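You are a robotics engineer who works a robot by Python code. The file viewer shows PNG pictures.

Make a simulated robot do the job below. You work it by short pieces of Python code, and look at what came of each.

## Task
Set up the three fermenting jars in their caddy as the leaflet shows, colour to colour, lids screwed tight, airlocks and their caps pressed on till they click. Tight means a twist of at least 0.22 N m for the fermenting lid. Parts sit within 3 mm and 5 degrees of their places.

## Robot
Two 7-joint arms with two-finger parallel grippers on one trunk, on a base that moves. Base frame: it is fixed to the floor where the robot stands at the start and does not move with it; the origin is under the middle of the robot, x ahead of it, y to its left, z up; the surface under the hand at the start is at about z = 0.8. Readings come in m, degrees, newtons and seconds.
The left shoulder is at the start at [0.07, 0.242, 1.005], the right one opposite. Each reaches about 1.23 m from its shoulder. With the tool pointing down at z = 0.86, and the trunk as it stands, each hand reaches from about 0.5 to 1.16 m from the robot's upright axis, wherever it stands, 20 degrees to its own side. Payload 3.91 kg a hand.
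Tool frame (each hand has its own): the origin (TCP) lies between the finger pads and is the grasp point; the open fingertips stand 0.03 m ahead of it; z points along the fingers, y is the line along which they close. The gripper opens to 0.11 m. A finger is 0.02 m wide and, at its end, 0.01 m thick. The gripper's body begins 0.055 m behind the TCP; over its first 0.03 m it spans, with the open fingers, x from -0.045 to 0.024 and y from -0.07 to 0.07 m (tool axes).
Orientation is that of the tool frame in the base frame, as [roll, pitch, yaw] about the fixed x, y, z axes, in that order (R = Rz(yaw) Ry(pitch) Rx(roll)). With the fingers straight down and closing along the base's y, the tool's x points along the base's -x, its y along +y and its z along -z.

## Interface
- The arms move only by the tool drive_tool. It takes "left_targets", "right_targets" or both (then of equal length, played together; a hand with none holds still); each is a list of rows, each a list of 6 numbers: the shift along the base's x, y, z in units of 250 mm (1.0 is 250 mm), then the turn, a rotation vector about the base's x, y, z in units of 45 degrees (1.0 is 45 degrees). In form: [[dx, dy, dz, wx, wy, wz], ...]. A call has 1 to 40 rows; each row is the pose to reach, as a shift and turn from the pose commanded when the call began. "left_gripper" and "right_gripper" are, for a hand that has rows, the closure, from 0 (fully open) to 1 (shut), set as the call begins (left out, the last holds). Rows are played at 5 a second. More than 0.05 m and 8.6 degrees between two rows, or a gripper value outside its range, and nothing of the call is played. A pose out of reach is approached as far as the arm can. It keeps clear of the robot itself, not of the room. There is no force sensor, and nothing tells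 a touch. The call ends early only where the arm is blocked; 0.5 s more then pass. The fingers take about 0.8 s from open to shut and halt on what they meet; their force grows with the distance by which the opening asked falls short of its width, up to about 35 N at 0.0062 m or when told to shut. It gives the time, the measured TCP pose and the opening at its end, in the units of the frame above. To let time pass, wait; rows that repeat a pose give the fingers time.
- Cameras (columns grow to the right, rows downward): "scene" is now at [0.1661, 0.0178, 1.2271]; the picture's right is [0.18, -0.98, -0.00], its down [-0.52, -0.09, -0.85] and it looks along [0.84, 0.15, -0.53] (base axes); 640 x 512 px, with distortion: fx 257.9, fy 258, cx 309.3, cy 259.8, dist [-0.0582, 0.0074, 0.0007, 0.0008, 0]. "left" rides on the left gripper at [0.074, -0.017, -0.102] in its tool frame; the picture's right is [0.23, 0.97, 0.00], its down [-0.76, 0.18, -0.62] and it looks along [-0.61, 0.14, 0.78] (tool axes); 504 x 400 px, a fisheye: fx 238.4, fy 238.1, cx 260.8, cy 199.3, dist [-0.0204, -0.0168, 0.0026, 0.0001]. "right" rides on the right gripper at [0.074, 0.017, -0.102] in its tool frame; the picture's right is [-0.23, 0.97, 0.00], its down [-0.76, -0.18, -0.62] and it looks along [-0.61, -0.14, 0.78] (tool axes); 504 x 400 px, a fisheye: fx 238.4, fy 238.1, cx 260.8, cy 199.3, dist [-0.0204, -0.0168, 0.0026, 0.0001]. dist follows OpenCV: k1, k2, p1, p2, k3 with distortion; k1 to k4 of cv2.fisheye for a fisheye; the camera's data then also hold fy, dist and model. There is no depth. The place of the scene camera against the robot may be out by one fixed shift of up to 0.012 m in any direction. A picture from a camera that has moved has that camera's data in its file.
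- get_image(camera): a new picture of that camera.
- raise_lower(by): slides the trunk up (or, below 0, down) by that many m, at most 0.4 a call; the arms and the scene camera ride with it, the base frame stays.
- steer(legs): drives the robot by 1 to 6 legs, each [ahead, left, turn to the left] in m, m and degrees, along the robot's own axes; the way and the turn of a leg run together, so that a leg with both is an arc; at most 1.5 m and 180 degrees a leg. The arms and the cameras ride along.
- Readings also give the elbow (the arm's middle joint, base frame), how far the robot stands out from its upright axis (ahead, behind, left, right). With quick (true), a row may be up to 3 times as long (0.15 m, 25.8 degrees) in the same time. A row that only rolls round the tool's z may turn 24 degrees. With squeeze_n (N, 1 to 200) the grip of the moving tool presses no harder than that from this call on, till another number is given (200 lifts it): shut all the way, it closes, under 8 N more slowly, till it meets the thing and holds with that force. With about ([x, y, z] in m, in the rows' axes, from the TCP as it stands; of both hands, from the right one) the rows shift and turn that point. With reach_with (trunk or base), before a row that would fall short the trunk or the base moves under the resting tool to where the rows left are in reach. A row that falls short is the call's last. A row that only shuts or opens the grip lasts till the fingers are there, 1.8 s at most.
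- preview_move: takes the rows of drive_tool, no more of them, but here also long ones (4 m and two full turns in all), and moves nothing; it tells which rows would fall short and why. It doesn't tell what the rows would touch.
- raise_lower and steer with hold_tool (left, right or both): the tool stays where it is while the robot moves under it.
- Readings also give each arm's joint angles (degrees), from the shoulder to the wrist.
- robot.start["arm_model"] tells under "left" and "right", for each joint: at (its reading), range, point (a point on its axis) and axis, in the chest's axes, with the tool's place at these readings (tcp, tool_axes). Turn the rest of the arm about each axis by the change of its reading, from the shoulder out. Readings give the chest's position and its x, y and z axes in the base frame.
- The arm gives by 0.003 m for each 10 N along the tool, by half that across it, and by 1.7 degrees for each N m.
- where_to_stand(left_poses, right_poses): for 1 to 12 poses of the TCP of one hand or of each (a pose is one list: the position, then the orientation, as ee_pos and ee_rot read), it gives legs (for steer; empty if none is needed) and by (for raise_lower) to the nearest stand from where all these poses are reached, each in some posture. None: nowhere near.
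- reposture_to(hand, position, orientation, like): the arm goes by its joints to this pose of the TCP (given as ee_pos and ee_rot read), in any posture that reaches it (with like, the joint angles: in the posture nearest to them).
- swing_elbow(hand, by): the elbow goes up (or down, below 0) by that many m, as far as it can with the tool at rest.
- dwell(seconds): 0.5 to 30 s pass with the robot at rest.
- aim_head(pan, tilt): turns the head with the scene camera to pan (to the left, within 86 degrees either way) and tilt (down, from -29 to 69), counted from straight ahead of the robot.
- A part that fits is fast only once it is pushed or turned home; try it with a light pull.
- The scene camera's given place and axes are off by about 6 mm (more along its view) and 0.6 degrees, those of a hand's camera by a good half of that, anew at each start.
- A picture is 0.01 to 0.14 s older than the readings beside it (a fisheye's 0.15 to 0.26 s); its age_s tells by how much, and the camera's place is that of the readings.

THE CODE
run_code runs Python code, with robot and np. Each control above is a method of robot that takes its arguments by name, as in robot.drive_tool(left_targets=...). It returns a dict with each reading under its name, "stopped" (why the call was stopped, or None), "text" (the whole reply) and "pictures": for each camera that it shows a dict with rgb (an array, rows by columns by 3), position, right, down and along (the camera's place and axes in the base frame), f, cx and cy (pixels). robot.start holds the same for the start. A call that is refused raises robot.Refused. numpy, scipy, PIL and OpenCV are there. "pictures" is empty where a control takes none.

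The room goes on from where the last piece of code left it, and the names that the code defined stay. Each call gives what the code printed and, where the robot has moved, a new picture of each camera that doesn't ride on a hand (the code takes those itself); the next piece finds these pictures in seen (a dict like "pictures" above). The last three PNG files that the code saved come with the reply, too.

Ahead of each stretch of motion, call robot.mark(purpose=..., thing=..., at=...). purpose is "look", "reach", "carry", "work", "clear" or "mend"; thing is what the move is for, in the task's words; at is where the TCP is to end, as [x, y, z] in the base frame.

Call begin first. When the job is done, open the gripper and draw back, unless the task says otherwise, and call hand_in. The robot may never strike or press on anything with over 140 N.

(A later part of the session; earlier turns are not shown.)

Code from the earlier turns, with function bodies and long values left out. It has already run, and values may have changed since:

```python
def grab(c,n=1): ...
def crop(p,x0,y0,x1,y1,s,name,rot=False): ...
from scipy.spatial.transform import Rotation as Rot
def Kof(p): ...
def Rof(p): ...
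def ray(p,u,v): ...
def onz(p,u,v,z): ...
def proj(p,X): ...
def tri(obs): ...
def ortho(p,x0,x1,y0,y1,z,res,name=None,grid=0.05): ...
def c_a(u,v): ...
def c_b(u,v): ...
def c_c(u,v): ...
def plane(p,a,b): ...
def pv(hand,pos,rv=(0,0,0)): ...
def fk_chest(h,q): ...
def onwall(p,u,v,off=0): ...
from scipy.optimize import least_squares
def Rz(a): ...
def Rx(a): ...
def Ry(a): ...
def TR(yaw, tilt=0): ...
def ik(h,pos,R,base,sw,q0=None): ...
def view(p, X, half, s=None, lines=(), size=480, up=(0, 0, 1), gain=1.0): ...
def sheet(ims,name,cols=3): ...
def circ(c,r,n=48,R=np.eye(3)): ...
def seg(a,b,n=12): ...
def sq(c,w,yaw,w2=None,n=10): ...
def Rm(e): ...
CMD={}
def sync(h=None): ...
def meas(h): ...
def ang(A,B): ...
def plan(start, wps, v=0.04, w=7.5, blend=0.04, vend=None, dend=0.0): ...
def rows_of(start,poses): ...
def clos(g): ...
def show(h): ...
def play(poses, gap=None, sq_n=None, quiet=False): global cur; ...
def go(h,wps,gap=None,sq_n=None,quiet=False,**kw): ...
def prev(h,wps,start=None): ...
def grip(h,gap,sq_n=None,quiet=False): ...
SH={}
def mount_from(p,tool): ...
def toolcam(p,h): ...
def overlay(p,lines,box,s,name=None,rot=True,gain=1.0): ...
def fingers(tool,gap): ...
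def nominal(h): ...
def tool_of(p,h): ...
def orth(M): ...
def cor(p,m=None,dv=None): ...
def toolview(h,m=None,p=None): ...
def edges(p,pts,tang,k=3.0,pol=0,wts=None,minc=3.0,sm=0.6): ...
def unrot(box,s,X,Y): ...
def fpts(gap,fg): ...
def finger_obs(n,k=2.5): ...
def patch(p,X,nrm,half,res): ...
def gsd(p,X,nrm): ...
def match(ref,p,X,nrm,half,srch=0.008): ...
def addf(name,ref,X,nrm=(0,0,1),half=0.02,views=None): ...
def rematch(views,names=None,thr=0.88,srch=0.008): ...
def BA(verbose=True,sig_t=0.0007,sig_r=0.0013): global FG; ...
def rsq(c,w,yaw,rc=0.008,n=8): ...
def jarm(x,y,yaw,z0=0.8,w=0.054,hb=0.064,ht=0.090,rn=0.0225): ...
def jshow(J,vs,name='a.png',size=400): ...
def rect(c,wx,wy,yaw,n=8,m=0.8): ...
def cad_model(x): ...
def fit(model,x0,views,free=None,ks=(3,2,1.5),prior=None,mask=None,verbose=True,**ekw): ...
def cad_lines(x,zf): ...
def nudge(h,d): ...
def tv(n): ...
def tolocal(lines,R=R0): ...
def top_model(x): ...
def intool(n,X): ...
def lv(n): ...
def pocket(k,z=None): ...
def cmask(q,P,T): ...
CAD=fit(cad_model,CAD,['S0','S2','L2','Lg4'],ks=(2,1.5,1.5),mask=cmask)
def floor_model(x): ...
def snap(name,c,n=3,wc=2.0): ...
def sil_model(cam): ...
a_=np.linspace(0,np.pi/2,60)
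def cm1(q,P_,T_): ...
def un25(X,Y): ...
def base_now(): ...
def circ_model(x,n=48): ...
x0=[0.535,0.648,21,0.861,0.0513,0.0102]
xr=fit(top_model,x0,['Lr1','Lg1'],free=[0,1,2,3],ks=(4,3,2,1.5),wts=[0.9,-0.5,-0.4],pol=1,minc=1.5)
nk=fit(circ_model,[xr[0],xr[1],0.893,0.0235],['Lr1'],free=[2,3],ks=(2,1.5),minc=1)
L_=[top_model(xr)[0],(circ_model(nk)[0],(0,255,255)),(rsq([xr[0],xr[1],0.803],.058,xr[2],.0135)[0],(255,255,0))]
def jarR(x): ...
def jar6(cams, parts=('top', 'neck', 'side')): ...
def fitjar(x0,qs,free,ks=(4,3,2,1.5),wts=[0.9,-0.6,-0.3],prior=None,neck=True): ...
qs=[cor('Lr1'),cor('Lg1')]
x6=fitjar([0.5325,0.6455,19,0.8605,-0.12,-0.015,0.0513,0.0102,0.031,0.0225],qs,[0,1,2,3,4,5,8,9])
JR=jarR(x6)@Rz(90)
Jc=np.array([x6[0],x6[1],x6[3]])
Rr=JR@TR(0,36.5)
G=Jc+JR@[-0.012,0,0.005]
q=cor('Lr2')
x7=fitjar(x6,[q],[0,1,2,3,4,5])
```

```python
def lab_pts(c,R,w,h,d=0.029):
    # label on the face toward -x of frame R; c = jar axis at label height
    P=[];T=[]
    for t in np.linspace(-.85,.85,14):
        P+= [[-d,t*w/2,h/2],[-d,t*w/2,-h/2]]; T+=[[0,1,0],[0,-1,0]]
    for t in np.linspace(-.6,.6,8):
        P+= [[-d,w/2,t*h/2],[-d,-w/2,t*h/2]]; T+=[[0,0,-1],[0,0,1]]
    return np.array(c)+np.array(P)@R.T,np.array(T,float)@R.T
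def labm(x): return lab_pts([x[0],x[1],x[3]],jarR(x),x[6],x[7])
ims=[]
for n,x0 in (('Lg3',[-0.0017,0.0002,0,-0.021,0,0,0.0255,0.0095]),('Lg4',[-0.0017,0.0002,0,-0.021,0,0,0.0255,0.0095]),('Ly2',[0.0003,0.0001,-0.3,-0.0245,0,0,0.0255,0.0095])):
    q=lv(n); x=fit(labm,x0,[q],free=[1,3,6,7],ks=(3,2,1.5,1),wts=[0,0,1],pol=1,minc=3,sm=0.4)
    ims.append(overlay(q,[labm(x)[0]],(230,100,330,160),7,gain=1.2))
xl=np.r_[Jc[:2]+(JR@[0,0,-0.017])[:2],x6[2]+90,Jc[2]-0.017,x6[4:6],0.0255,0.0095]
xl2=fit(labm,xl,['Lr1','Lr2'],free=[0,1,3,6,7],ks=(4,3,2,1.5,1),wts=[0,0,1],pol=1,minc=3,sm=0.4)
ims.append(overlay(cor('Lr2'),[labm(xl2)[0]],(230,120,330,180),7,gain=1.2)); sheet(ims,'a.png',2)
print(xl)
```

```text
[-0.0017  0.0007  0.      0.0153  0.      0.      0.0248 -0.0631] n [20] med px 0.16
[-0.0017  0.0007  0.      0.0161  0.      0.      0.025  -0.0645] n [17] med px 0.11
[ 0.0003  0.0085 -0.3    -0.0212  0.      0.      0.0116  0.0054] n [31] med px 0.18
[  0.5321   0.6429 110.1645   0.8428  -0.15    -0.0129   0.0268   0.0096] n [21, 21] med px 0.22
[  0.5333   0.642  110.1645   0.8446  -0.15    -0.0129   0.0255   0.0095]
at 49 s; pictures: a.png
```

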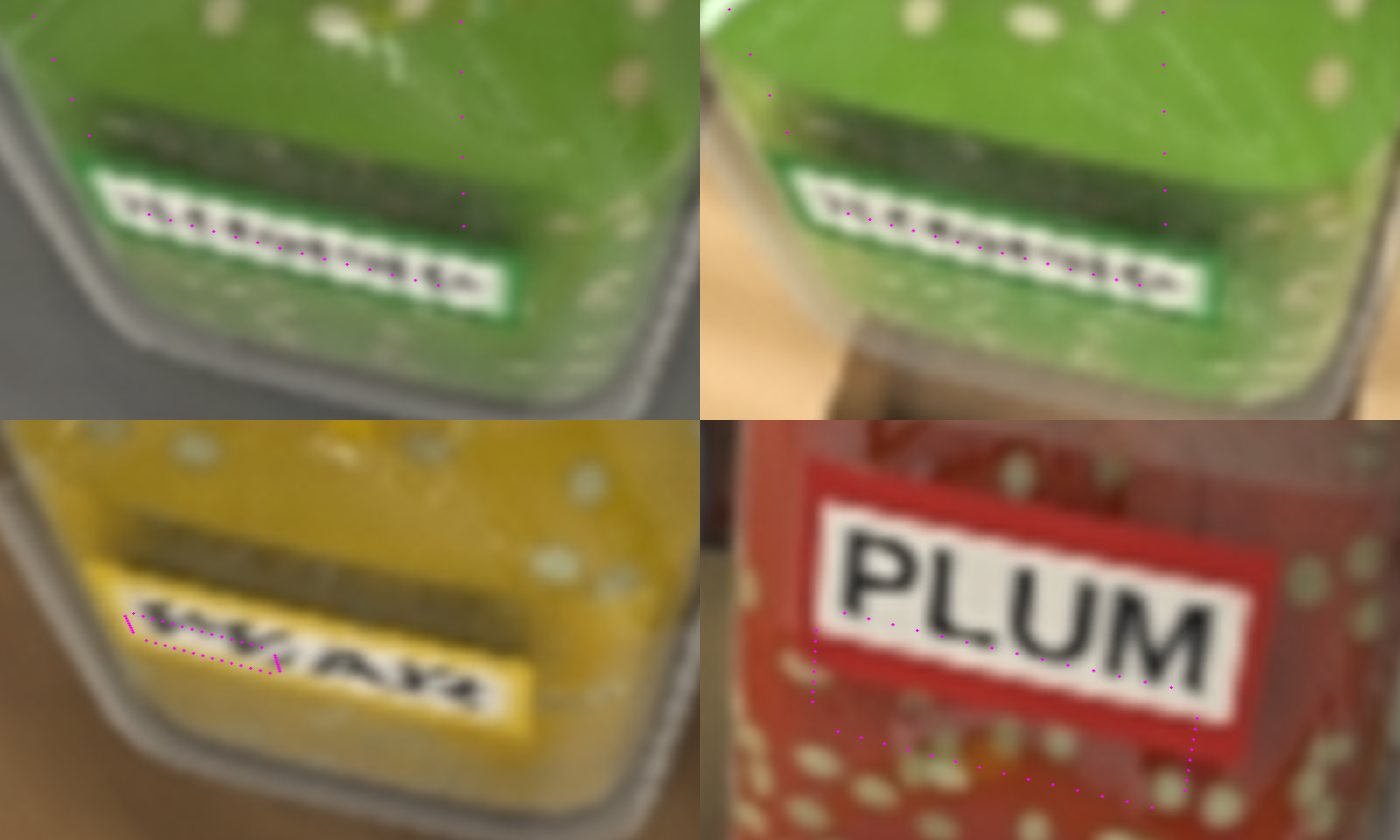

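```python
def lab_init(q,x0,free,cs):
    def f(z):
        y=np.array(x0,float); y[free]=z; w,h=y[6:8]
        Pc=np.array([y[0],y[1],y[3]])+np.array([[-.029,w/2,h/2],[-.029,-w/2,h/2],[-.029,-w/2,-h/2],[-.029,w/2,-h/2]])@jarR(y).T
        return (proj(q,Pc)-np.array(cs)).ravel()
    r=least_squares(f,np.array(x0,float)[free],x_scale=0.001); y=np.array(x0,float); y[free]=r.x; return y
bA=((230,100,330,160),7); bB=((230,120,330,180),7); ims=[]
for n,x0,cs in (('Lg3',[-0.0017,0.0002,0,-0.012,0,0,0.0255,0.0095],[(90,172),(505,262),(503,312),(115,218)]),('Lg4',[-0.0017,0.0002,0,-0.012,0,0,0.0255,0.0095],[(90,172),(505,262),(503,312),(115,218)]),('Ly2',[0.0007,0.0001,-0.3,-0.0165,0,0,0.0255,0.0095],[(108,165),(508,257),(503,302),(130,212)])):
    q=lv(n); x=lab_init(q,x0,[1,3,6,7],[unrot(*bA,*c) for c in cs]); x=fit(labm,x,[q],free=[1,3,6,7],ks=(1.2,1),wts=[0,0,1],minc=3,sm=0.4)
    ims.append(overlay(q,[labm(x)[0]],*bA,gain=1.2))
xl2=lab_init(cor('Lr2'),xl,[0,1,3,6,7][:3]+[7],[unrot(*bB,a-700,b-420) for a,b in [(825,500),(1253,595),(1232,725),(815,630)]]); print(xl2)
xl2[:2]=xl[:2]; xl2[3]=0.8515
xl2=lab_init(cor('Lr2'),xl2,[0,3,6,7],[unrot(*bB,a-700,b-420) for a,b in [(825,500),(1253,595),(1232,725),(815,630)]]); print(xl2)
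xl3=fit(labm,xl2,['Lr1','Lr2'],free=[0,1,3,6,7],ks=(1.5,1.2,1),wts=[0,0,1],minc=3,sm=0.4)
ims.append(overlay(cor('Lr2'),[labm(xl3)[0]],*bB,gain=1.2)); sheet(ims,'a.png',2)
```

```text
[-0.0017  0.0001  0.     -0.0149  0.      0.      0.0292  0.0106] n [44] med px 0.07
[-0.0017  0.0001  0.     -0.0147  0.      0.      0.0291  0.0104] n [44] med px 0.09
[ 0.0007  0.0002 -0.3    -0.0191  0.      0.      0.0292  0.0119] n [43] med px 0.10
[  0.5394   0.6354 110.1645   0.8582  -0.15    -0.0129   0.0255   0.0086]
[  0.5348   0.642  110.1645   0.8526  -0.15    -0.0129   0.0281   0.0095]
[  0.5339   0.6429 110.1645   0.8518  -0.15    -0.0129   0.0284   0.0098] n [40, 44] med px 0.12
at 49 s; pictures: a.png
```

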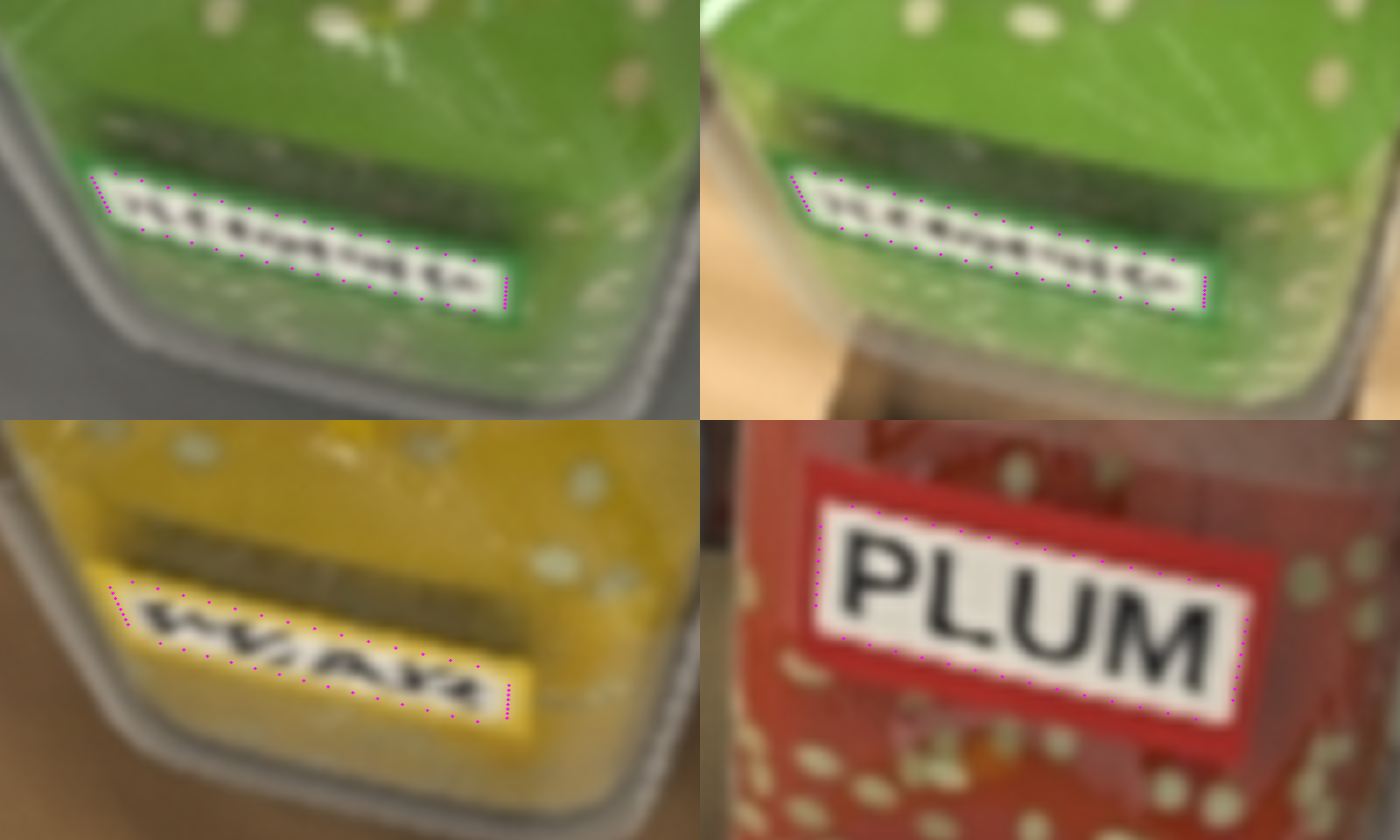

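```python
xl3[6]=0.0292
xl4=fit(labm,xl3,['Lr2'],free=[0,1,2,3,4,5,7],ks=(1.5,1.2,1),wts=[0,0,1],minc=3,sm=0.4,prior={2:(110,0.3),4:(-0.145,0.01),5:(-0.013,0.003)})
def inhand(n,c,Rj):
    t,R=SH[n]['tool']; return R.T@(np.array(c)-t),R.T@Rj
ca,Ra=inhand('Lr2',np.array([xl4[0],xl4[1],xl4[3]])+jarR(xl4)@[0,0,0.011],jarR(xl4))
cb,Rb=inhand('Lr2',[x7[0],x7[1],x7[3]],jarR(x7)@Rz(90))
T365=TR(0,36.5); print(T365@ca,T365@cb,Rot.from_matrix(T365@Ra).as_euler('xyz',degrees=True),Rot.from_matrix(T365@Rb).as_euler('xyz',degrees=True))
ch=(ca+cb)/2; ch[1]=0.0001
Rp=TR(6.9,36.3)
def tcp_for(top): return np.array(top)-Rp@ch
hov=tcp_for(pocket('r',0.8384+0.060+0.012)); c=CMD['left'][0]
robot.mark(purpose='carry',thing='red jar',at=list(tcp_for(pocket('r',0.869))))
go('left',[(c+[0.001,-0.004,0.03],CMD['left'][1]),(c+[0.02,-0.10,0.085],TR(98,36.3)),(hov+[-0.005,0.075,0.035],TR(12,36.3)),(hov+[0,0,0.025],Rp),(hov,Rp)],blend=[0.015,0.05,0.04,0.02])
p=snap('Lr3','left'); snap('S4','scene')
overlay(cor('Lr3'),cad_lines(CAD,0.809),(60,0,504,300),3.2,'a.png',gain=1.1)
```

```text
[  0.5327   0.6449 110.0496   0.8503  -0.1457  -0.0132   0.0292   0.01  ] n [44] med px 0.10
[ 0.0151  0.0002 -0.0049] [ 0.0158  0.0003 -0.0051] [-0.1534 -0.2545 -0.0433] [-0.2131 -0.4612 -0.3505]
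left t 53.2 pos [0.608  0.193  0.9165] rot [180.0, 36.3, -173.1] gap 0.0577 err mm [-0.  -0.9  1.1] 0.00deg 
   q [92.1, 75.8, -101.7, 132.1, 52.8, -60.2, 58.7] elbow [0.0929 0.4802 1.1444] wall 0.158 stopped: None
Lr3 read-cmd mm [ 0.4 -1.3 -0.2] [-0.  -0.9  1.1] rot [-0.02  0.03  0.04]
at 53 s; pictures: scene, a.png
```

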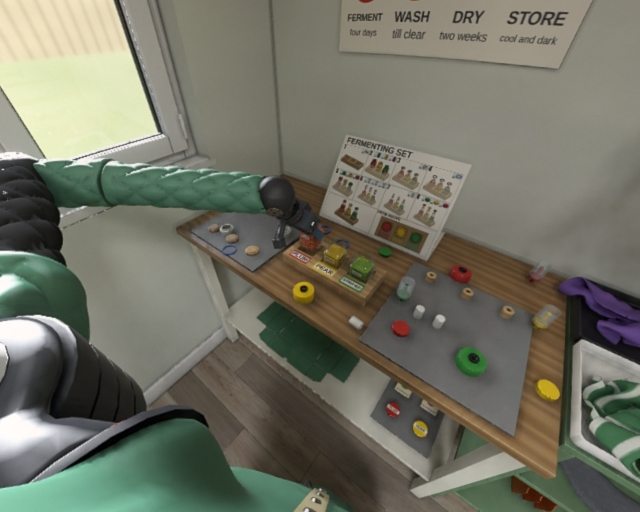

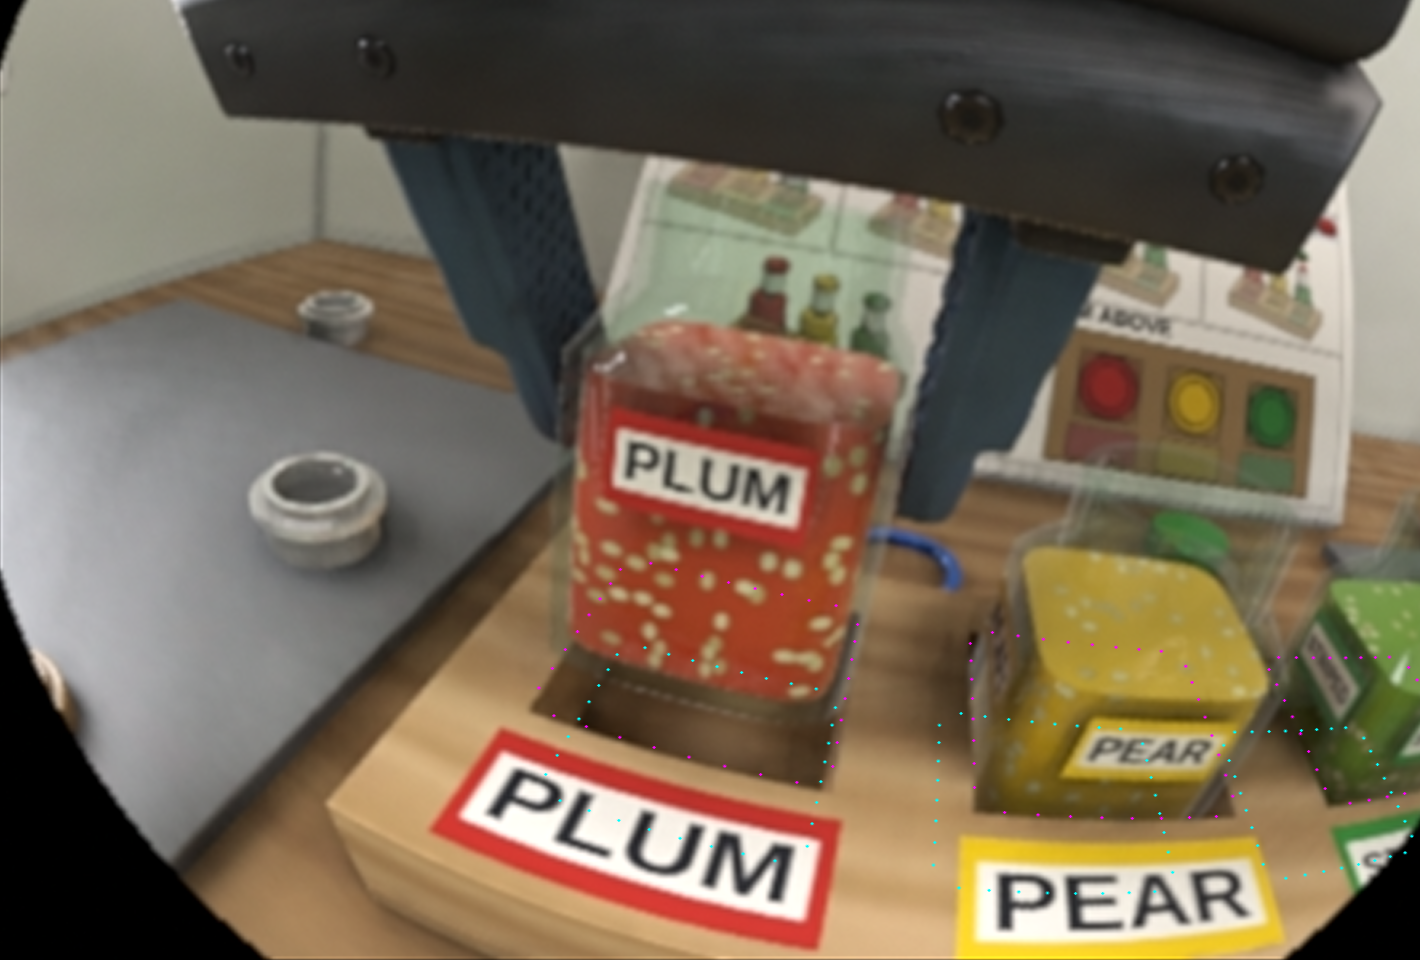

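```python
q=cor('Lr3')
def cm2(q,P_,T_):
    l=(P_-np.array([CAD[0],CAD[1],0]))@Rz(CAD[2]); return (l[:,0]<-0.012)&(l[:,1]>-0.04)
C=fit(cad_model,CAD,['Lr3'],free=[0,1,2,3],ks=(2,1.5),mask=cm2)
t,R=SH['Lr3']['tool']; cc=t+R@ch
xa=fit(labm,[cc[0],cc[1],6.9,cc[2]-0.011,0,0,0.0292,0.010],['Lr3'],free=[0,1,2,3,4,5,7],ks=(2,1.5,1.2,1),wts=[0,0,1],minc=3,sm=0.4,prior={2:(6.9,0.5),4:(0,0.01),5:(0,0.01)})
xb=fitjar([cc[0],cc[1],6.9,cc[2],0,0,0.0513,0.0102,0.0301,0.0237],[q],[0,1,2,3,4,5],ks=(2,1.5),neck=False)
yy=pocket('y')
xc=fit(labm,[yy[0],yy[1],6.9,0.858,0,0,0.0292,0.010],['Lr3'],free=[0,1,2,3,7],ks=(3,2,1.2,1),wts=[0,0,1],minc=3,sm=0.4,prior={2:(6.9,0.5)})
print(cc,'pocket',np.array([C[0],C[1],C[3]])+Rz(C[2])@[0,C[4],0],pocket('r'),yy)
overlay(q,[cad_model(C)[0],(labm(xa)[0],(0,255,255)),(labm(xc)[0],(0,255,255)),(jar6([q['position']])(xb)[0],(255,255,0))],(80,20,380,220),4.6,'a.png',gain=1.2)
```

```text
[0.6341 0.1085 7.003  0.8371 0.0878 0.0598] n [23] med px 0.10
[0.6256 0.1958 6.8819 0.8974 0.0026 0.0011 0.0292 0.0104] n [44] med px 0.09
[ 0.6274  0.196   6.0514  0.9059 -0.007   0.071   0.0513  0.0102  0.0301  0.0237] tilt [-0.4   4.07] [60] med px 0.13
[0.6354 0.1089 6.905  0.8558 0.     0.     0.0292 0.0102] n [41] med px 0.09
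[0.6234 0.1953 0.9106] pocket [0.6234 0.1956 0.8371] [0.6233 0.1959 0.8384] [0.6337 0.1087 0.8384]
at 53 s; pictures: a.png
```

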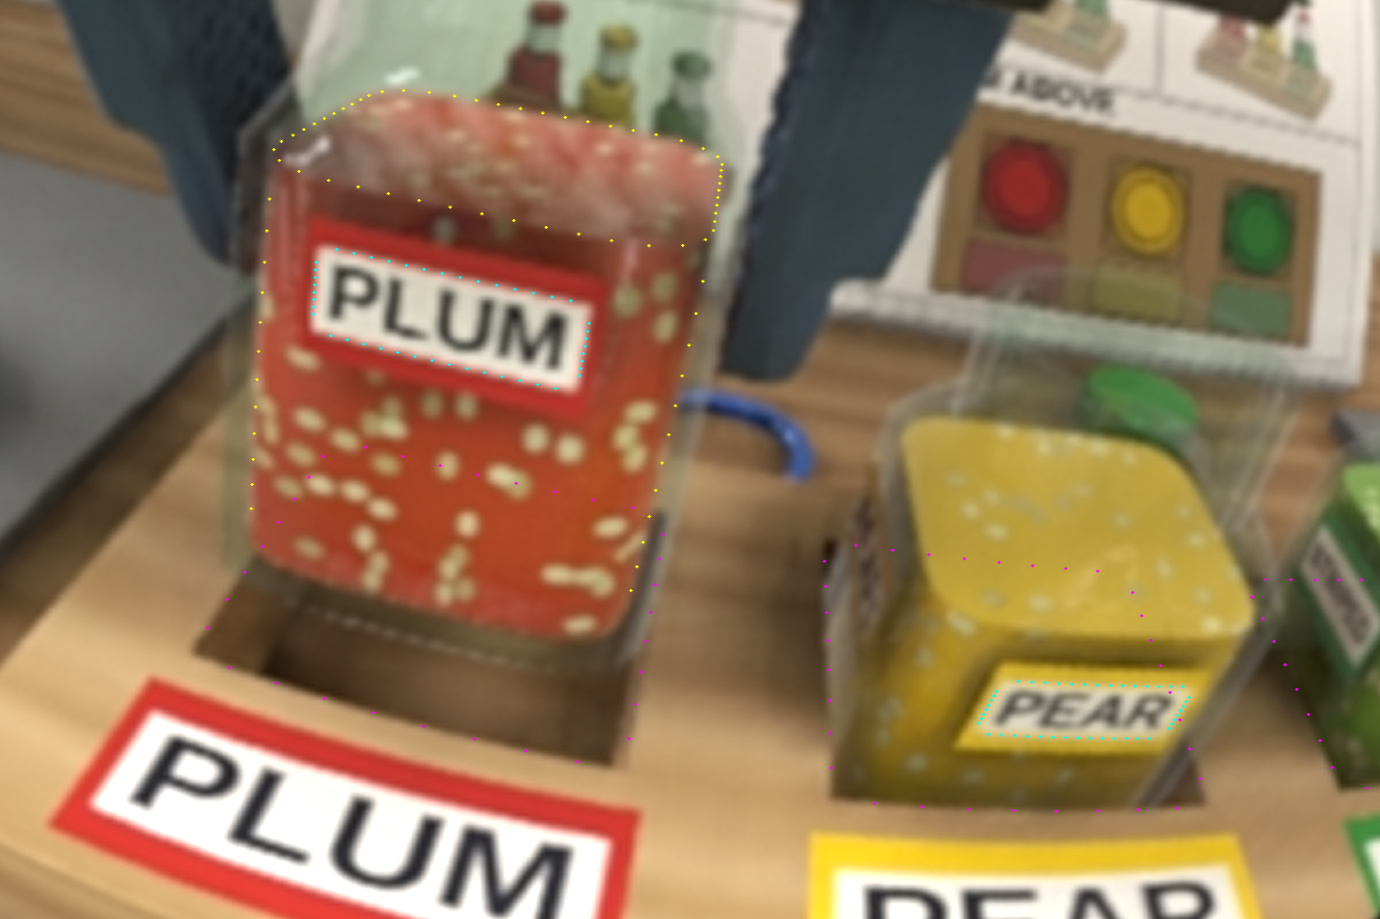

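```python
def lvR(n,Rr_):
    q=tv(n); q['position']=Rr_@q['position']
    for k in ('right','down','along'): q[k]=Rr_@q[k]
    return q
T0=TR(0,36.3); c0=T0@ch
qa,qb=lvR('Lr2',T0),lvR('Lr3',T0)
# track the specks on the front face and the label
pts=[]
for yy_ in np.linspace(-0.012,0.012,4):
    for zz in (-0.011,-0.026,-0.034,-0.042,-0.048):
        d=0.029 if zz>-0.015 else 0.02565
        X=c0+[-d,yy_,zz]; m=match(qa,qb,X,np.array([-1.,0,0]),0.005,0.004)
        if m and m[1]>0.8: pts.append((X,m[0],m[1]))
print(len(pts))
Xs=np.array([a for a,_,_ in pts]); U=np.array([b for _,b,_ in pts])
print(np.c_[Xs,U-proj(qa,Xs)].round(3))
def f(z): return (proj(qb,c0+(Xs-c0)@Ry(np.degrees(z[0])).T+[z[1],z[3],z[2]])-U).ravel()
r=least_squares(f,np.zeros(4),x_scale=[.01,.001,.001,.001],loss='soft_l1',f_scale=0.3); print(np.degrees(r.x[0]),r.x[1:],np.abs(r.fun).mean())
sheet([overlay(q_,[],(170,60,360,270),3.7,gain=1.2) for q_ in (qa,qb)],'a.png',2)
```

```text
20
[[-0.014 -0.012 -0.016  0.034 -1.91 ]
 [-0.01  -0.012 -0.031  0.62  -2.681]
 [-0.01  -0.012 -0.039  0.76  -2.668]
 [-0.01  -0.012 -0.047  1.116 -3.311]
 [-0.01  -0.012 -0.053  0.82  -3.601]
 [-0.014 -0.004 -0.016 -0.507 -1.982]
 [-0.01  -0.004 -0.031  0.39  -2.481]
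 [-0.01  -0.004 -0.039  0.605 -2.774]
 [-0.01  -0.004 -0.047  0.809 -2.983]
 [-0.01  -0.004 -0.053  0.896 -3.654]
 [-0.014  0.004 -0.016 -0.976 -2.008]
 [-0.01   0.004 -0.031 -0.144 -2.776]
 [-0.01   0.004 -0.039  0.341 -2.916]
 [-0.01   0.004 -0.047  0.722 -2.966]
 [-0.01   0.004 -0.053  0.889 -3.407]
 [-0.014  0.012 -0.016 -1.333 -1.996]
 [-0.01   0.012 -0.031 -0.53  -2.773]
 [-0.01   0.012 -0.039  0.03  -2.903]
 [-0.01   0.012 -0.047  0.582 -2.945]
 [-0.01   0.012 -0.053  0.785 -3.458]]
4.716094282384255 [ 0.0037 -0.0049  0.0002] 0.11676926556811437
at 53 s; pictures: a.png
```

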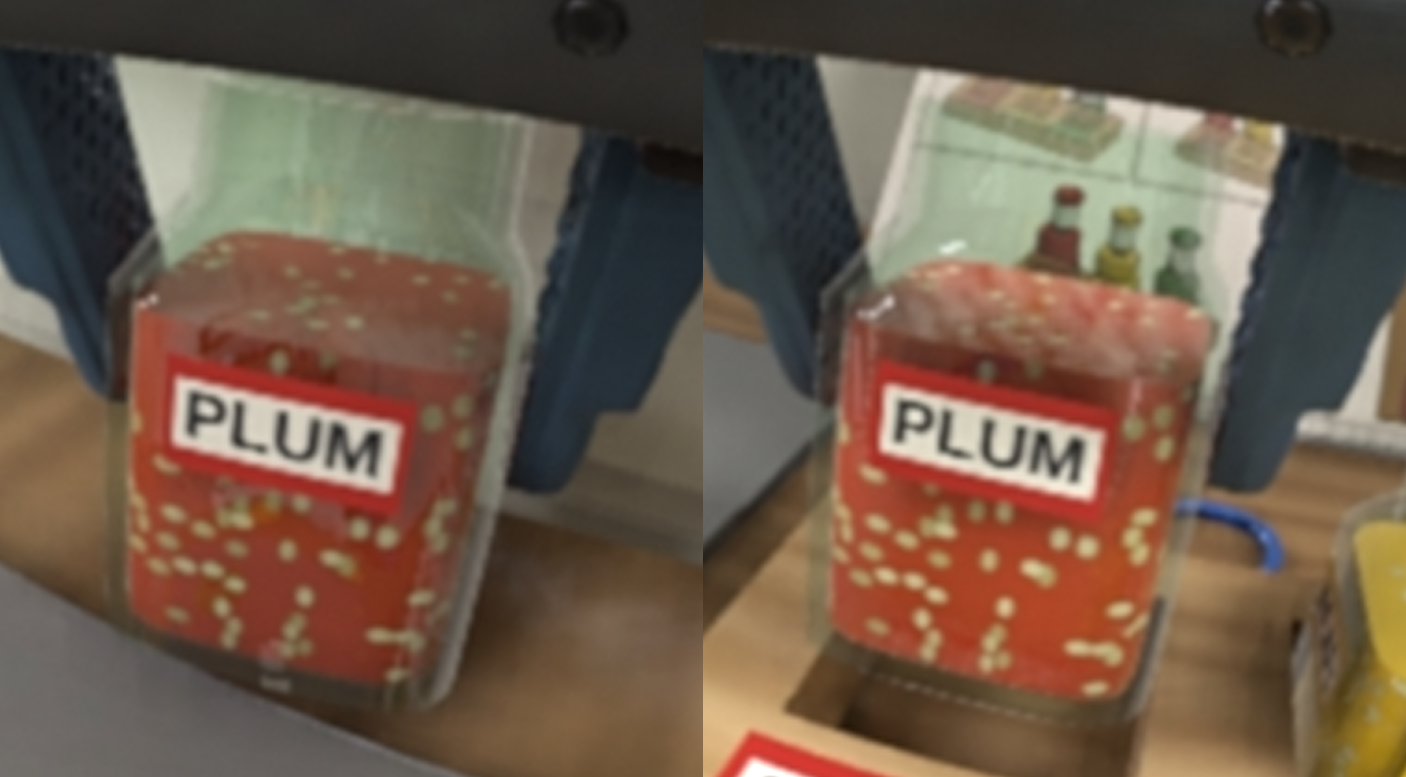

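```python
ch=T0.T@(c0+[0.0038,0.0002,-0.0048]); Rp=TR(6.95,36.3+4.3)
PR=np.array([0.6234,0.1957,0.0])
go('left',[(tcp_for(PR+[0,0,0.8375+0.060+0.004]),Rp)],v=0.01)
p=snap('Lr4','left'); q=cor('Lr4')
C=fit(cad_model,CAD,['Lr4'],free=[0,1,2,3],ks=(2,1.5),mask=cm2)
t,R=SH['Lr4']['tool']; cc=t+R@ch
xa=fit(labm,[cc[0],cc[1],6.9,cc[2]-0.011,0,0,0.0292,0.010],['Lr4'],free=[0,1,2,3,4,5,7],ks=(2,1.5,1.2,1),wts=[0,0,1],minc=3,sm=0.4,prior={2:(6.9,0.5),4:(0,0.01),5:(0,0.01)})
xb=fitjar([cc[0],cc[1],6.9,cc[2],0,0,0.0513,0.0102,0.0301,0.0237],[q],[0,1,2,3,4,5],ks=(2,1.5),neck=False)
print(cc,'pocket',np.array([C[0],C[1],C[3]])+Rz(C[2])@[0,C[4],0])
overlay(q,[cad_model(C)[0],(labm(xa)[0],(0,255,255)),(jar6([q['position']])(xb)[0],(255,255,0))],(80,20,380,220),4.6,'a.png',gain=1.2)
```

```text
left t 54.6 pos [0.6024 0.1934 0.91  ] rot [179.9, 40.7, -173.0] gap 0.0577 err mm [-1.3  0.4  0.1] 0.17deg 
   q [90.1, 77.3, -101.8, 133.6, 45.8, -57.4, 62.0] elbow [0.0781 0.477  1.1365] wall 0.160 stopped: None
Lr4 read-cmd mm [ 0.1 -0.4  1.4] [-1.3  0.4  0.1] rot [-0.02 -0.14  0.09]
[0.6343 0.1087 7.1048 0.8392 0.0878 0.0598] n [23] med px 0.08
[0.6222 0.1956 6.857  0.8912 0.001  0.0002 0.0292 0.01  ] n [44] med px 0.09
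[0.6232 0.1958 6.674  0.9019 0.0017 0.     0.0513 0.0102 0.0301 0.0237] tilt [0.1 0. ] [62] med px 0.20
[0.6231 0.1957 0.9019] pocket [0.6235 0.1958 0.8392]
at 55 s; pictures: scene, a.png
```

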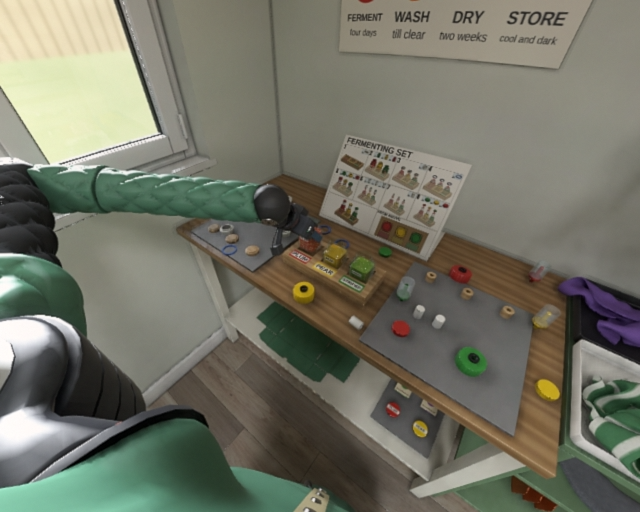

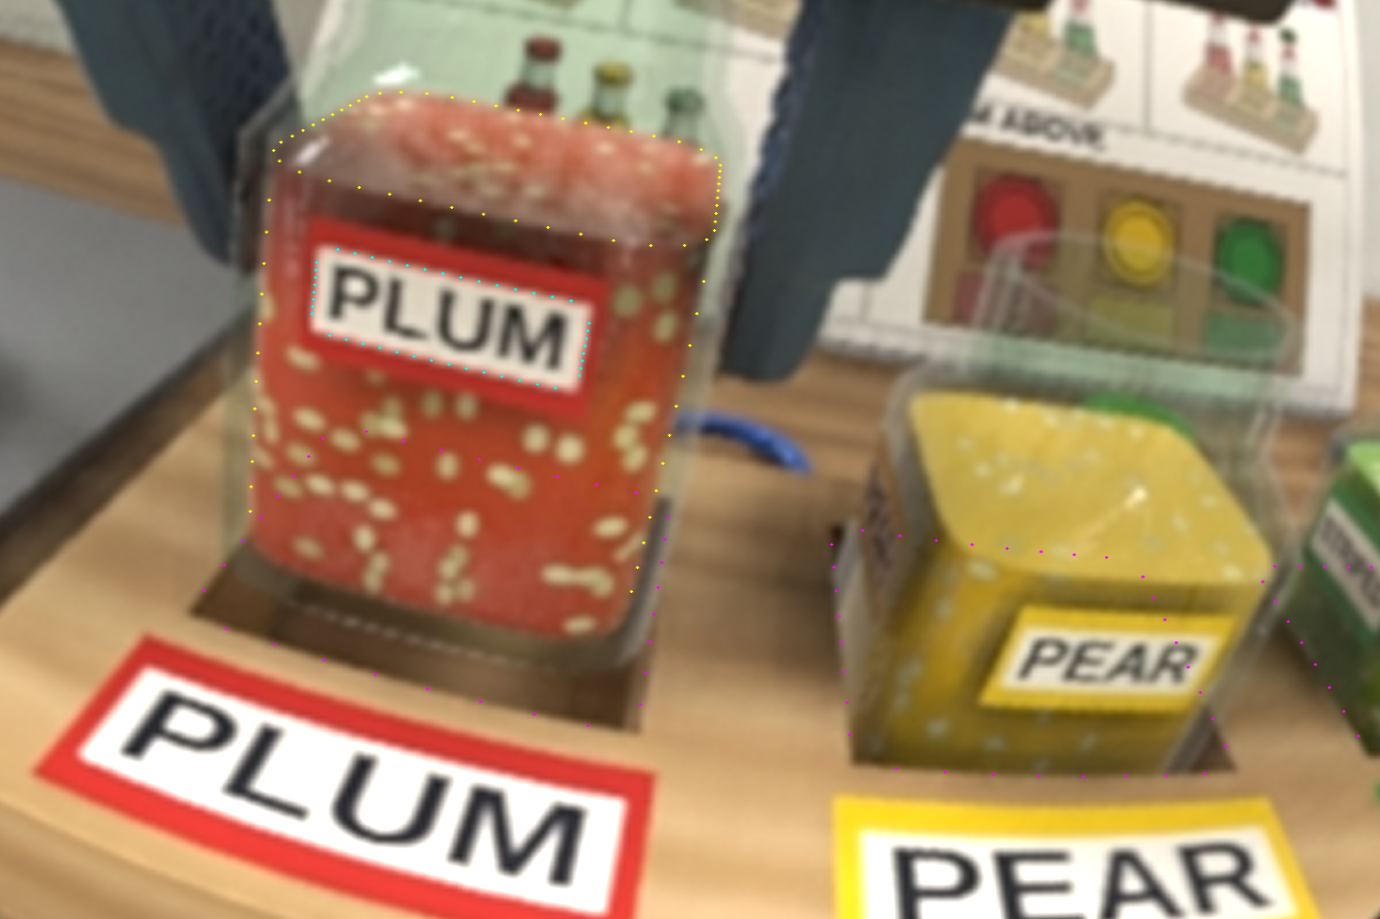

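```python
c=CMD['left'][0]
go('left',[(c+[0.0005,0.0001,-0.002],Rp),(c+[0.0005,0.0001,-0.0325],Rp)],blend=0.001,v=0.007,vend=0.004,dend=0.004)
p=snap('Lr5','left'); q=cor('Lr5')
C=fit(cad_model,CAD,['Lr5'],free=[0,1,2,3],ks=(2,1.5),mask=cm2)
t,R=SH['Lr5']['tool']; cc=t+R@ch
xa=fit(labm,[cc[0],cc[1],6.9,cc[2]-0.011,0,0,0.0292,0.010],['Lr5'],free=[0,1,2,3,4,5,7],ks=(2,1.5,1.2,1),wts=[0,0,1],minc=3,sm=0.4,prior={2:(6.9,0.5),4:(0,0.01),5:(0,0.01)})
print(cc)
overlay(q,[cad_model(C)[0],(labm(xa)[0],(0,255,255))],(60,20,400,270),4,'a.png',gain=1.2)
```

```text
left t 56.0 pos [0.6044 0.1929 0.8776] rot [179.9, 40.7, -173.1] gap 0.0577 err mm [ 0.2 -0.2  0.2] 0.13deg 
   q [86.8, 76.5, -102.5, 132.7, 41.5, -55.6, 64.1] elbow [0.0852 0.4763 1.1293] wall 0.161 stopped: None
Lr5 read-cmd mm [-1.  -1.   1.5] [ 0.2 -0.2  0.2] rot [ 0.03 -0.1   0.03]
[0.6334 0.109  7.0562 0.8379 0.0878 0.0598] n [23] med px 0.10
[0.6228 0.1954 6.8486 0.8587 0.0018 0.0003 0.0292 0.01  ] n [44] med px 0.08
[0.6237 0.1955 0.8694]
at 56 s; pictures: scene, a.png
```

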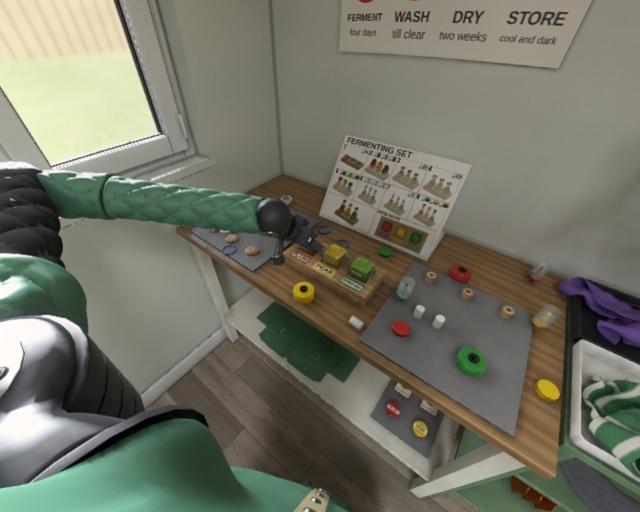

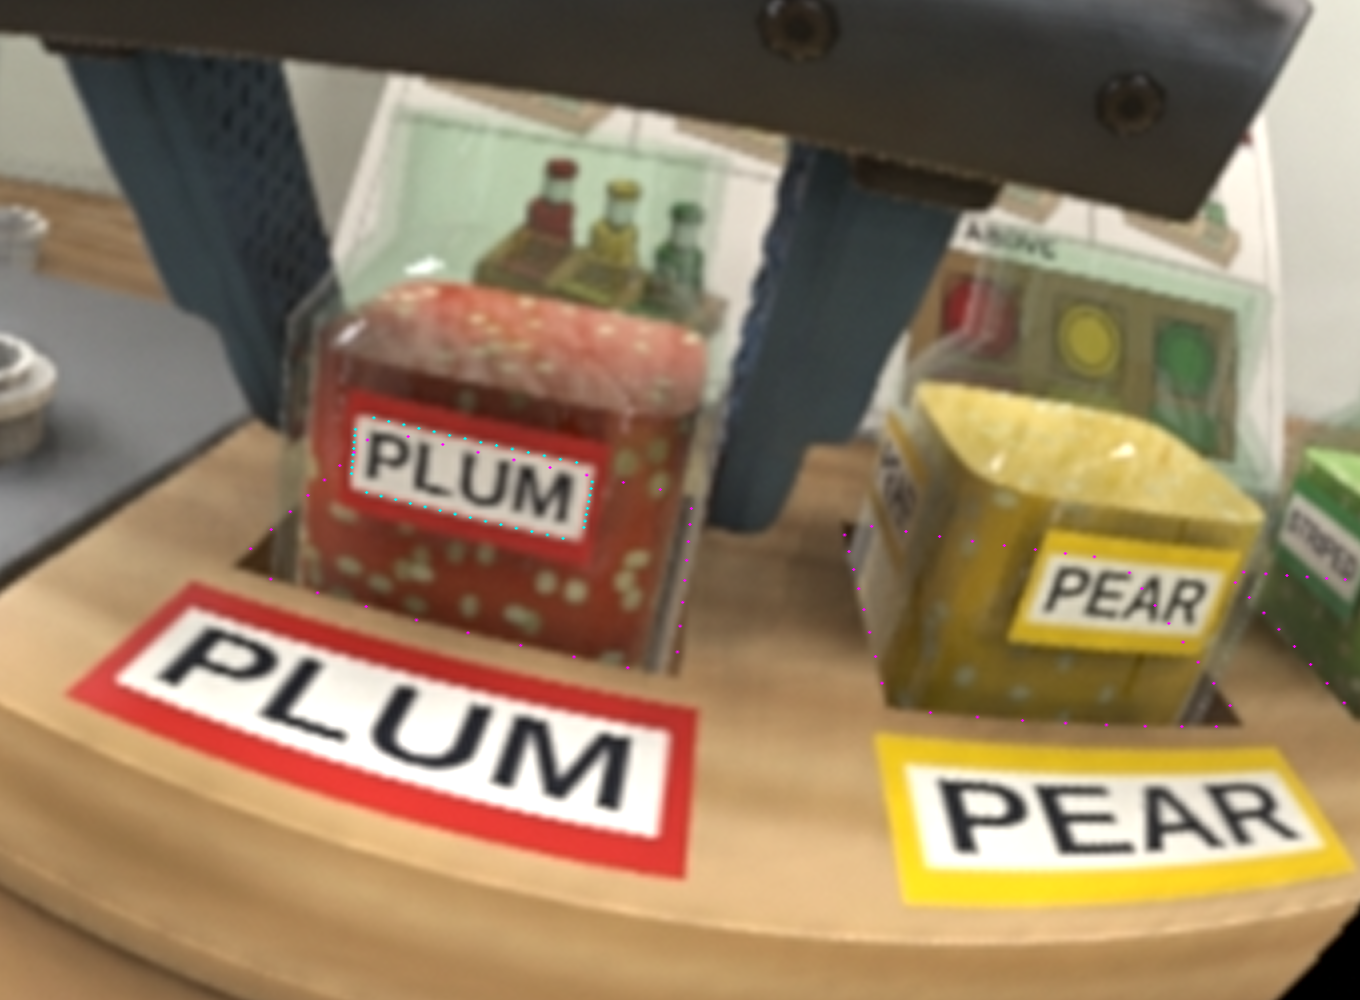

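```python
robot.mark(purpose='clear',thing='red jar',at=list(CMD['left'][0]-Rp[:,2]*0.07))
grip('left',0.069)
p=snap('Lr6','left')
xa=fit(labm,xa,['Lr6'],free=[0,1,2,3,4,5,7],ks=(3,2,1.2,1),wts=[0,0,1],minc=3,sm=0.4,prior={2:(6.9,0.5),4:(0,0.01),5:(0,0.01)})
w3=fit(circ_model,[0.78,0.505,0.822,0.0135],['Lg1','Lg2','Lg3','Ly1'],ks=(5,3,2,1.5),pol=-1)
w2=fit(circ_model,[0.633,0.344,0.83,0.0135],['Lg4','Ly3','Ly4','Lr3','Lr4'],ks=(5,3,2,1.5),pol=-1)
def wlines(w,dims=None):
    ro,rf,df,tf,rb,H=dims or WD
    x,y,z=w[:3]
    return [circ([x,y,z],w[3]),(circ([x,y,z],ro),(0,255,255)),(circ([x,y,z-df],rf),(255,255,0)),(circ([x,y,z-df-tf],rf),(255,0,0)),(circ([x,y,z-H],rb),(0,255,0))]
WD=(0.0165,0.023,0.004,0.004,0.0195,0.025)
sheet([view(cor(v),np.array(w[:3])-[0,0,.01],0.033,lines=wlines(w),size=480,gain=1.1) for w,v in [(w3,'Lg1'),(w3,'Lg2'),(w3,'Ly1'),(w2,'Ly3'),(w2,'Lr3'),(w2,'Lr4')]],'a.png',3)
```

```text
left t 56.8 pos [0.6045 0.1927 0.8772] rot [179.9, 40.7, -173.0] gap 0.0691 err mm [ 0.3 -0.4 -0.2] 0.17deg 
   q [86.7, 76.5, -102.5, 132.6, 41.6, -55.6, 64.1] elbow [0.0858 0.476  1.1264] wall 0.162 stopped: None
Lr6 read-cmd mm [-0.9 -1.1  1.2] [ 0.3 -0.4 -0.2] rot [ 0.01 -0.08  0.08]
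[0.6229 0.1954 6.8778 0.8586 0.0014 0.0005 0.0292 0.01  ] n [44] med px 0.10
[0.7802 0.5048 0.8259 0.0135] n [24, 29, 32, 26] med px 0.61
[0.6373 0.339  0.8278 0.0145] n [48, 48, 32, 48, 44] med px 0.43
at 57 s; pictures: scene, a.png
```

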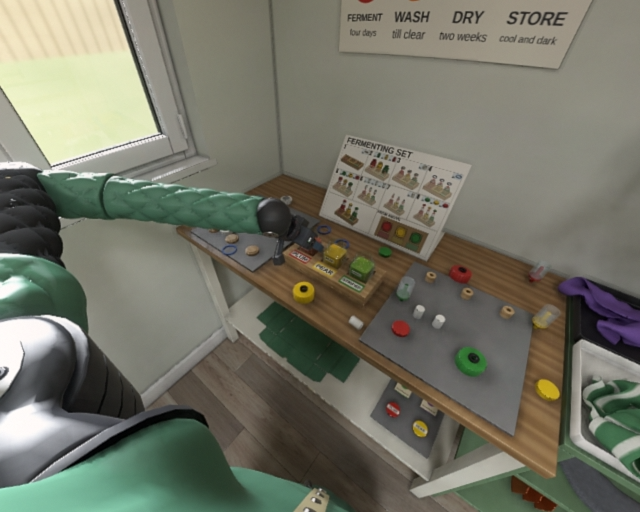

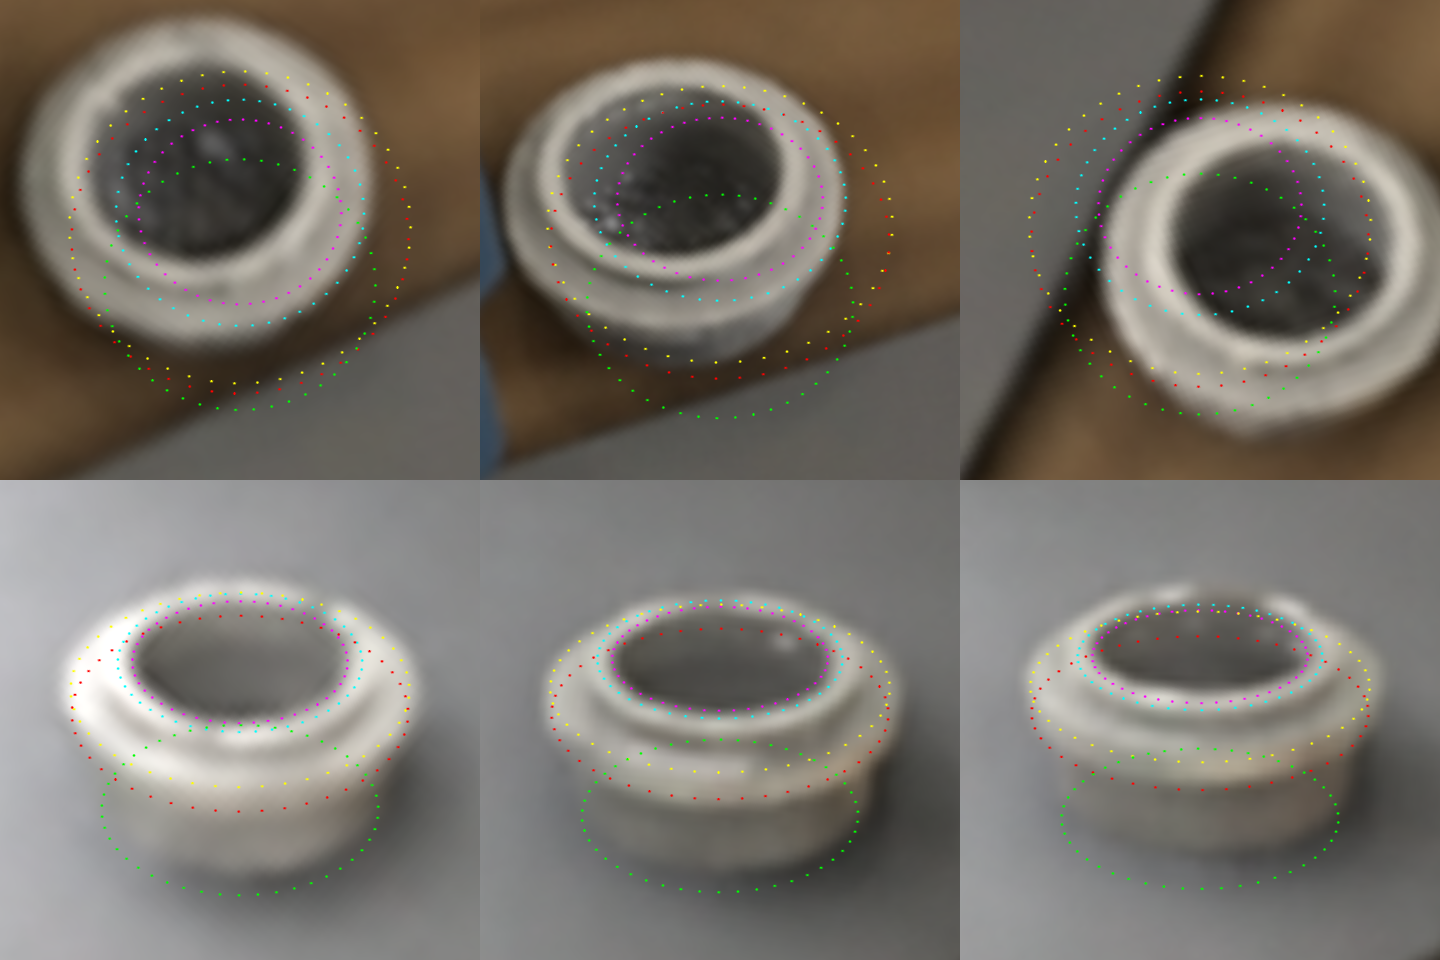

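```python
w3=fit(circ_model,[0.7875,0.5085,0.820,0.0145],['Lg1','Lg2','Lg3','Ly1'],ks=(6,4,3,2,1.5),pol=-1)
w2=fit(circ_model,w2,['Lg4','Ly3','Ly4','Lr3','Lr4'],ks=(2,1.5),pol=-1)
WD=(0.0178,0.024,0.0045,0.003,0.020,0.022)
sheet([view(cor(v),np.array(w[:3])-[0,0,.01],0.033,lines=wlines(w),size=480,gain=1.1) for w,v in [(w3,'Lg1'),(w3,'Lg2'),(w3,'Ly1'),(w2,'Ly3'),(w2,'Lr3'),(w2,'Lr5')]],'a.png',3)
c=CMD['left'][0]; R=TR(7)
robot.mark(purpose='reach',thing='glass weight',at=[w2[0],w2[1],0.849])
go('left',[(c-Rp[:,2]*0.045+[0,0,0.035],Rp),([w2[0]-0.01,w2[1]-0.02,0.95],TR(7,5)),([w2[0],w2[1],0.895],R)],blend=[0.03,0.04])
p=snap('Lw1','left')
a=fit(circ_model,w2,['Lw1'],free=[0,1,2],ks=(3,2,1.5),pol=-1)
a=fit(circ_model,w2,['Lw1','Lr3','Lr4','Ly3'],ks=(3,2,1.5),pol=-1)
overlay(cor('Lw1'),wlines(a),(140,60,400,240),5,'b.png')
```

```text
[0.791  0.5088 0.8201 0.0152] n [38, 48, 48, 48] med px 0.11
[0.6373 0.339  0.8278 0.0145] n [48, 48, 33, 48, 43] med px 0.44
left t 59.5 pos [0.6381 0.3388 0.894 ] rot [-180.0, 0.2, -173.0] gap 0.0691 err mm [ 0.8 -0.2 -1. ] 0.20deg 
   q [95.7, 69.7, -102.7, 105.1, 89.7, -81.9, 27.1] elbow [0.1496 0.4694 1.1571] wall 0.176 stopped: None
Lw1 read-cmd mm [ 0.8 -1.6  0.6] [ 0.8 -0.2 -1. ] rot [-0.01 -0.12  0.07]
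[0.6343 0.3378 0.8356 0.0145] n [48] med px 0.10
[0.6373 0.3393 0.8279 0.0151] n [48, 48, 44, 48] med px 0.42
at 59 s; pictures: scene, a.png, b.png
```

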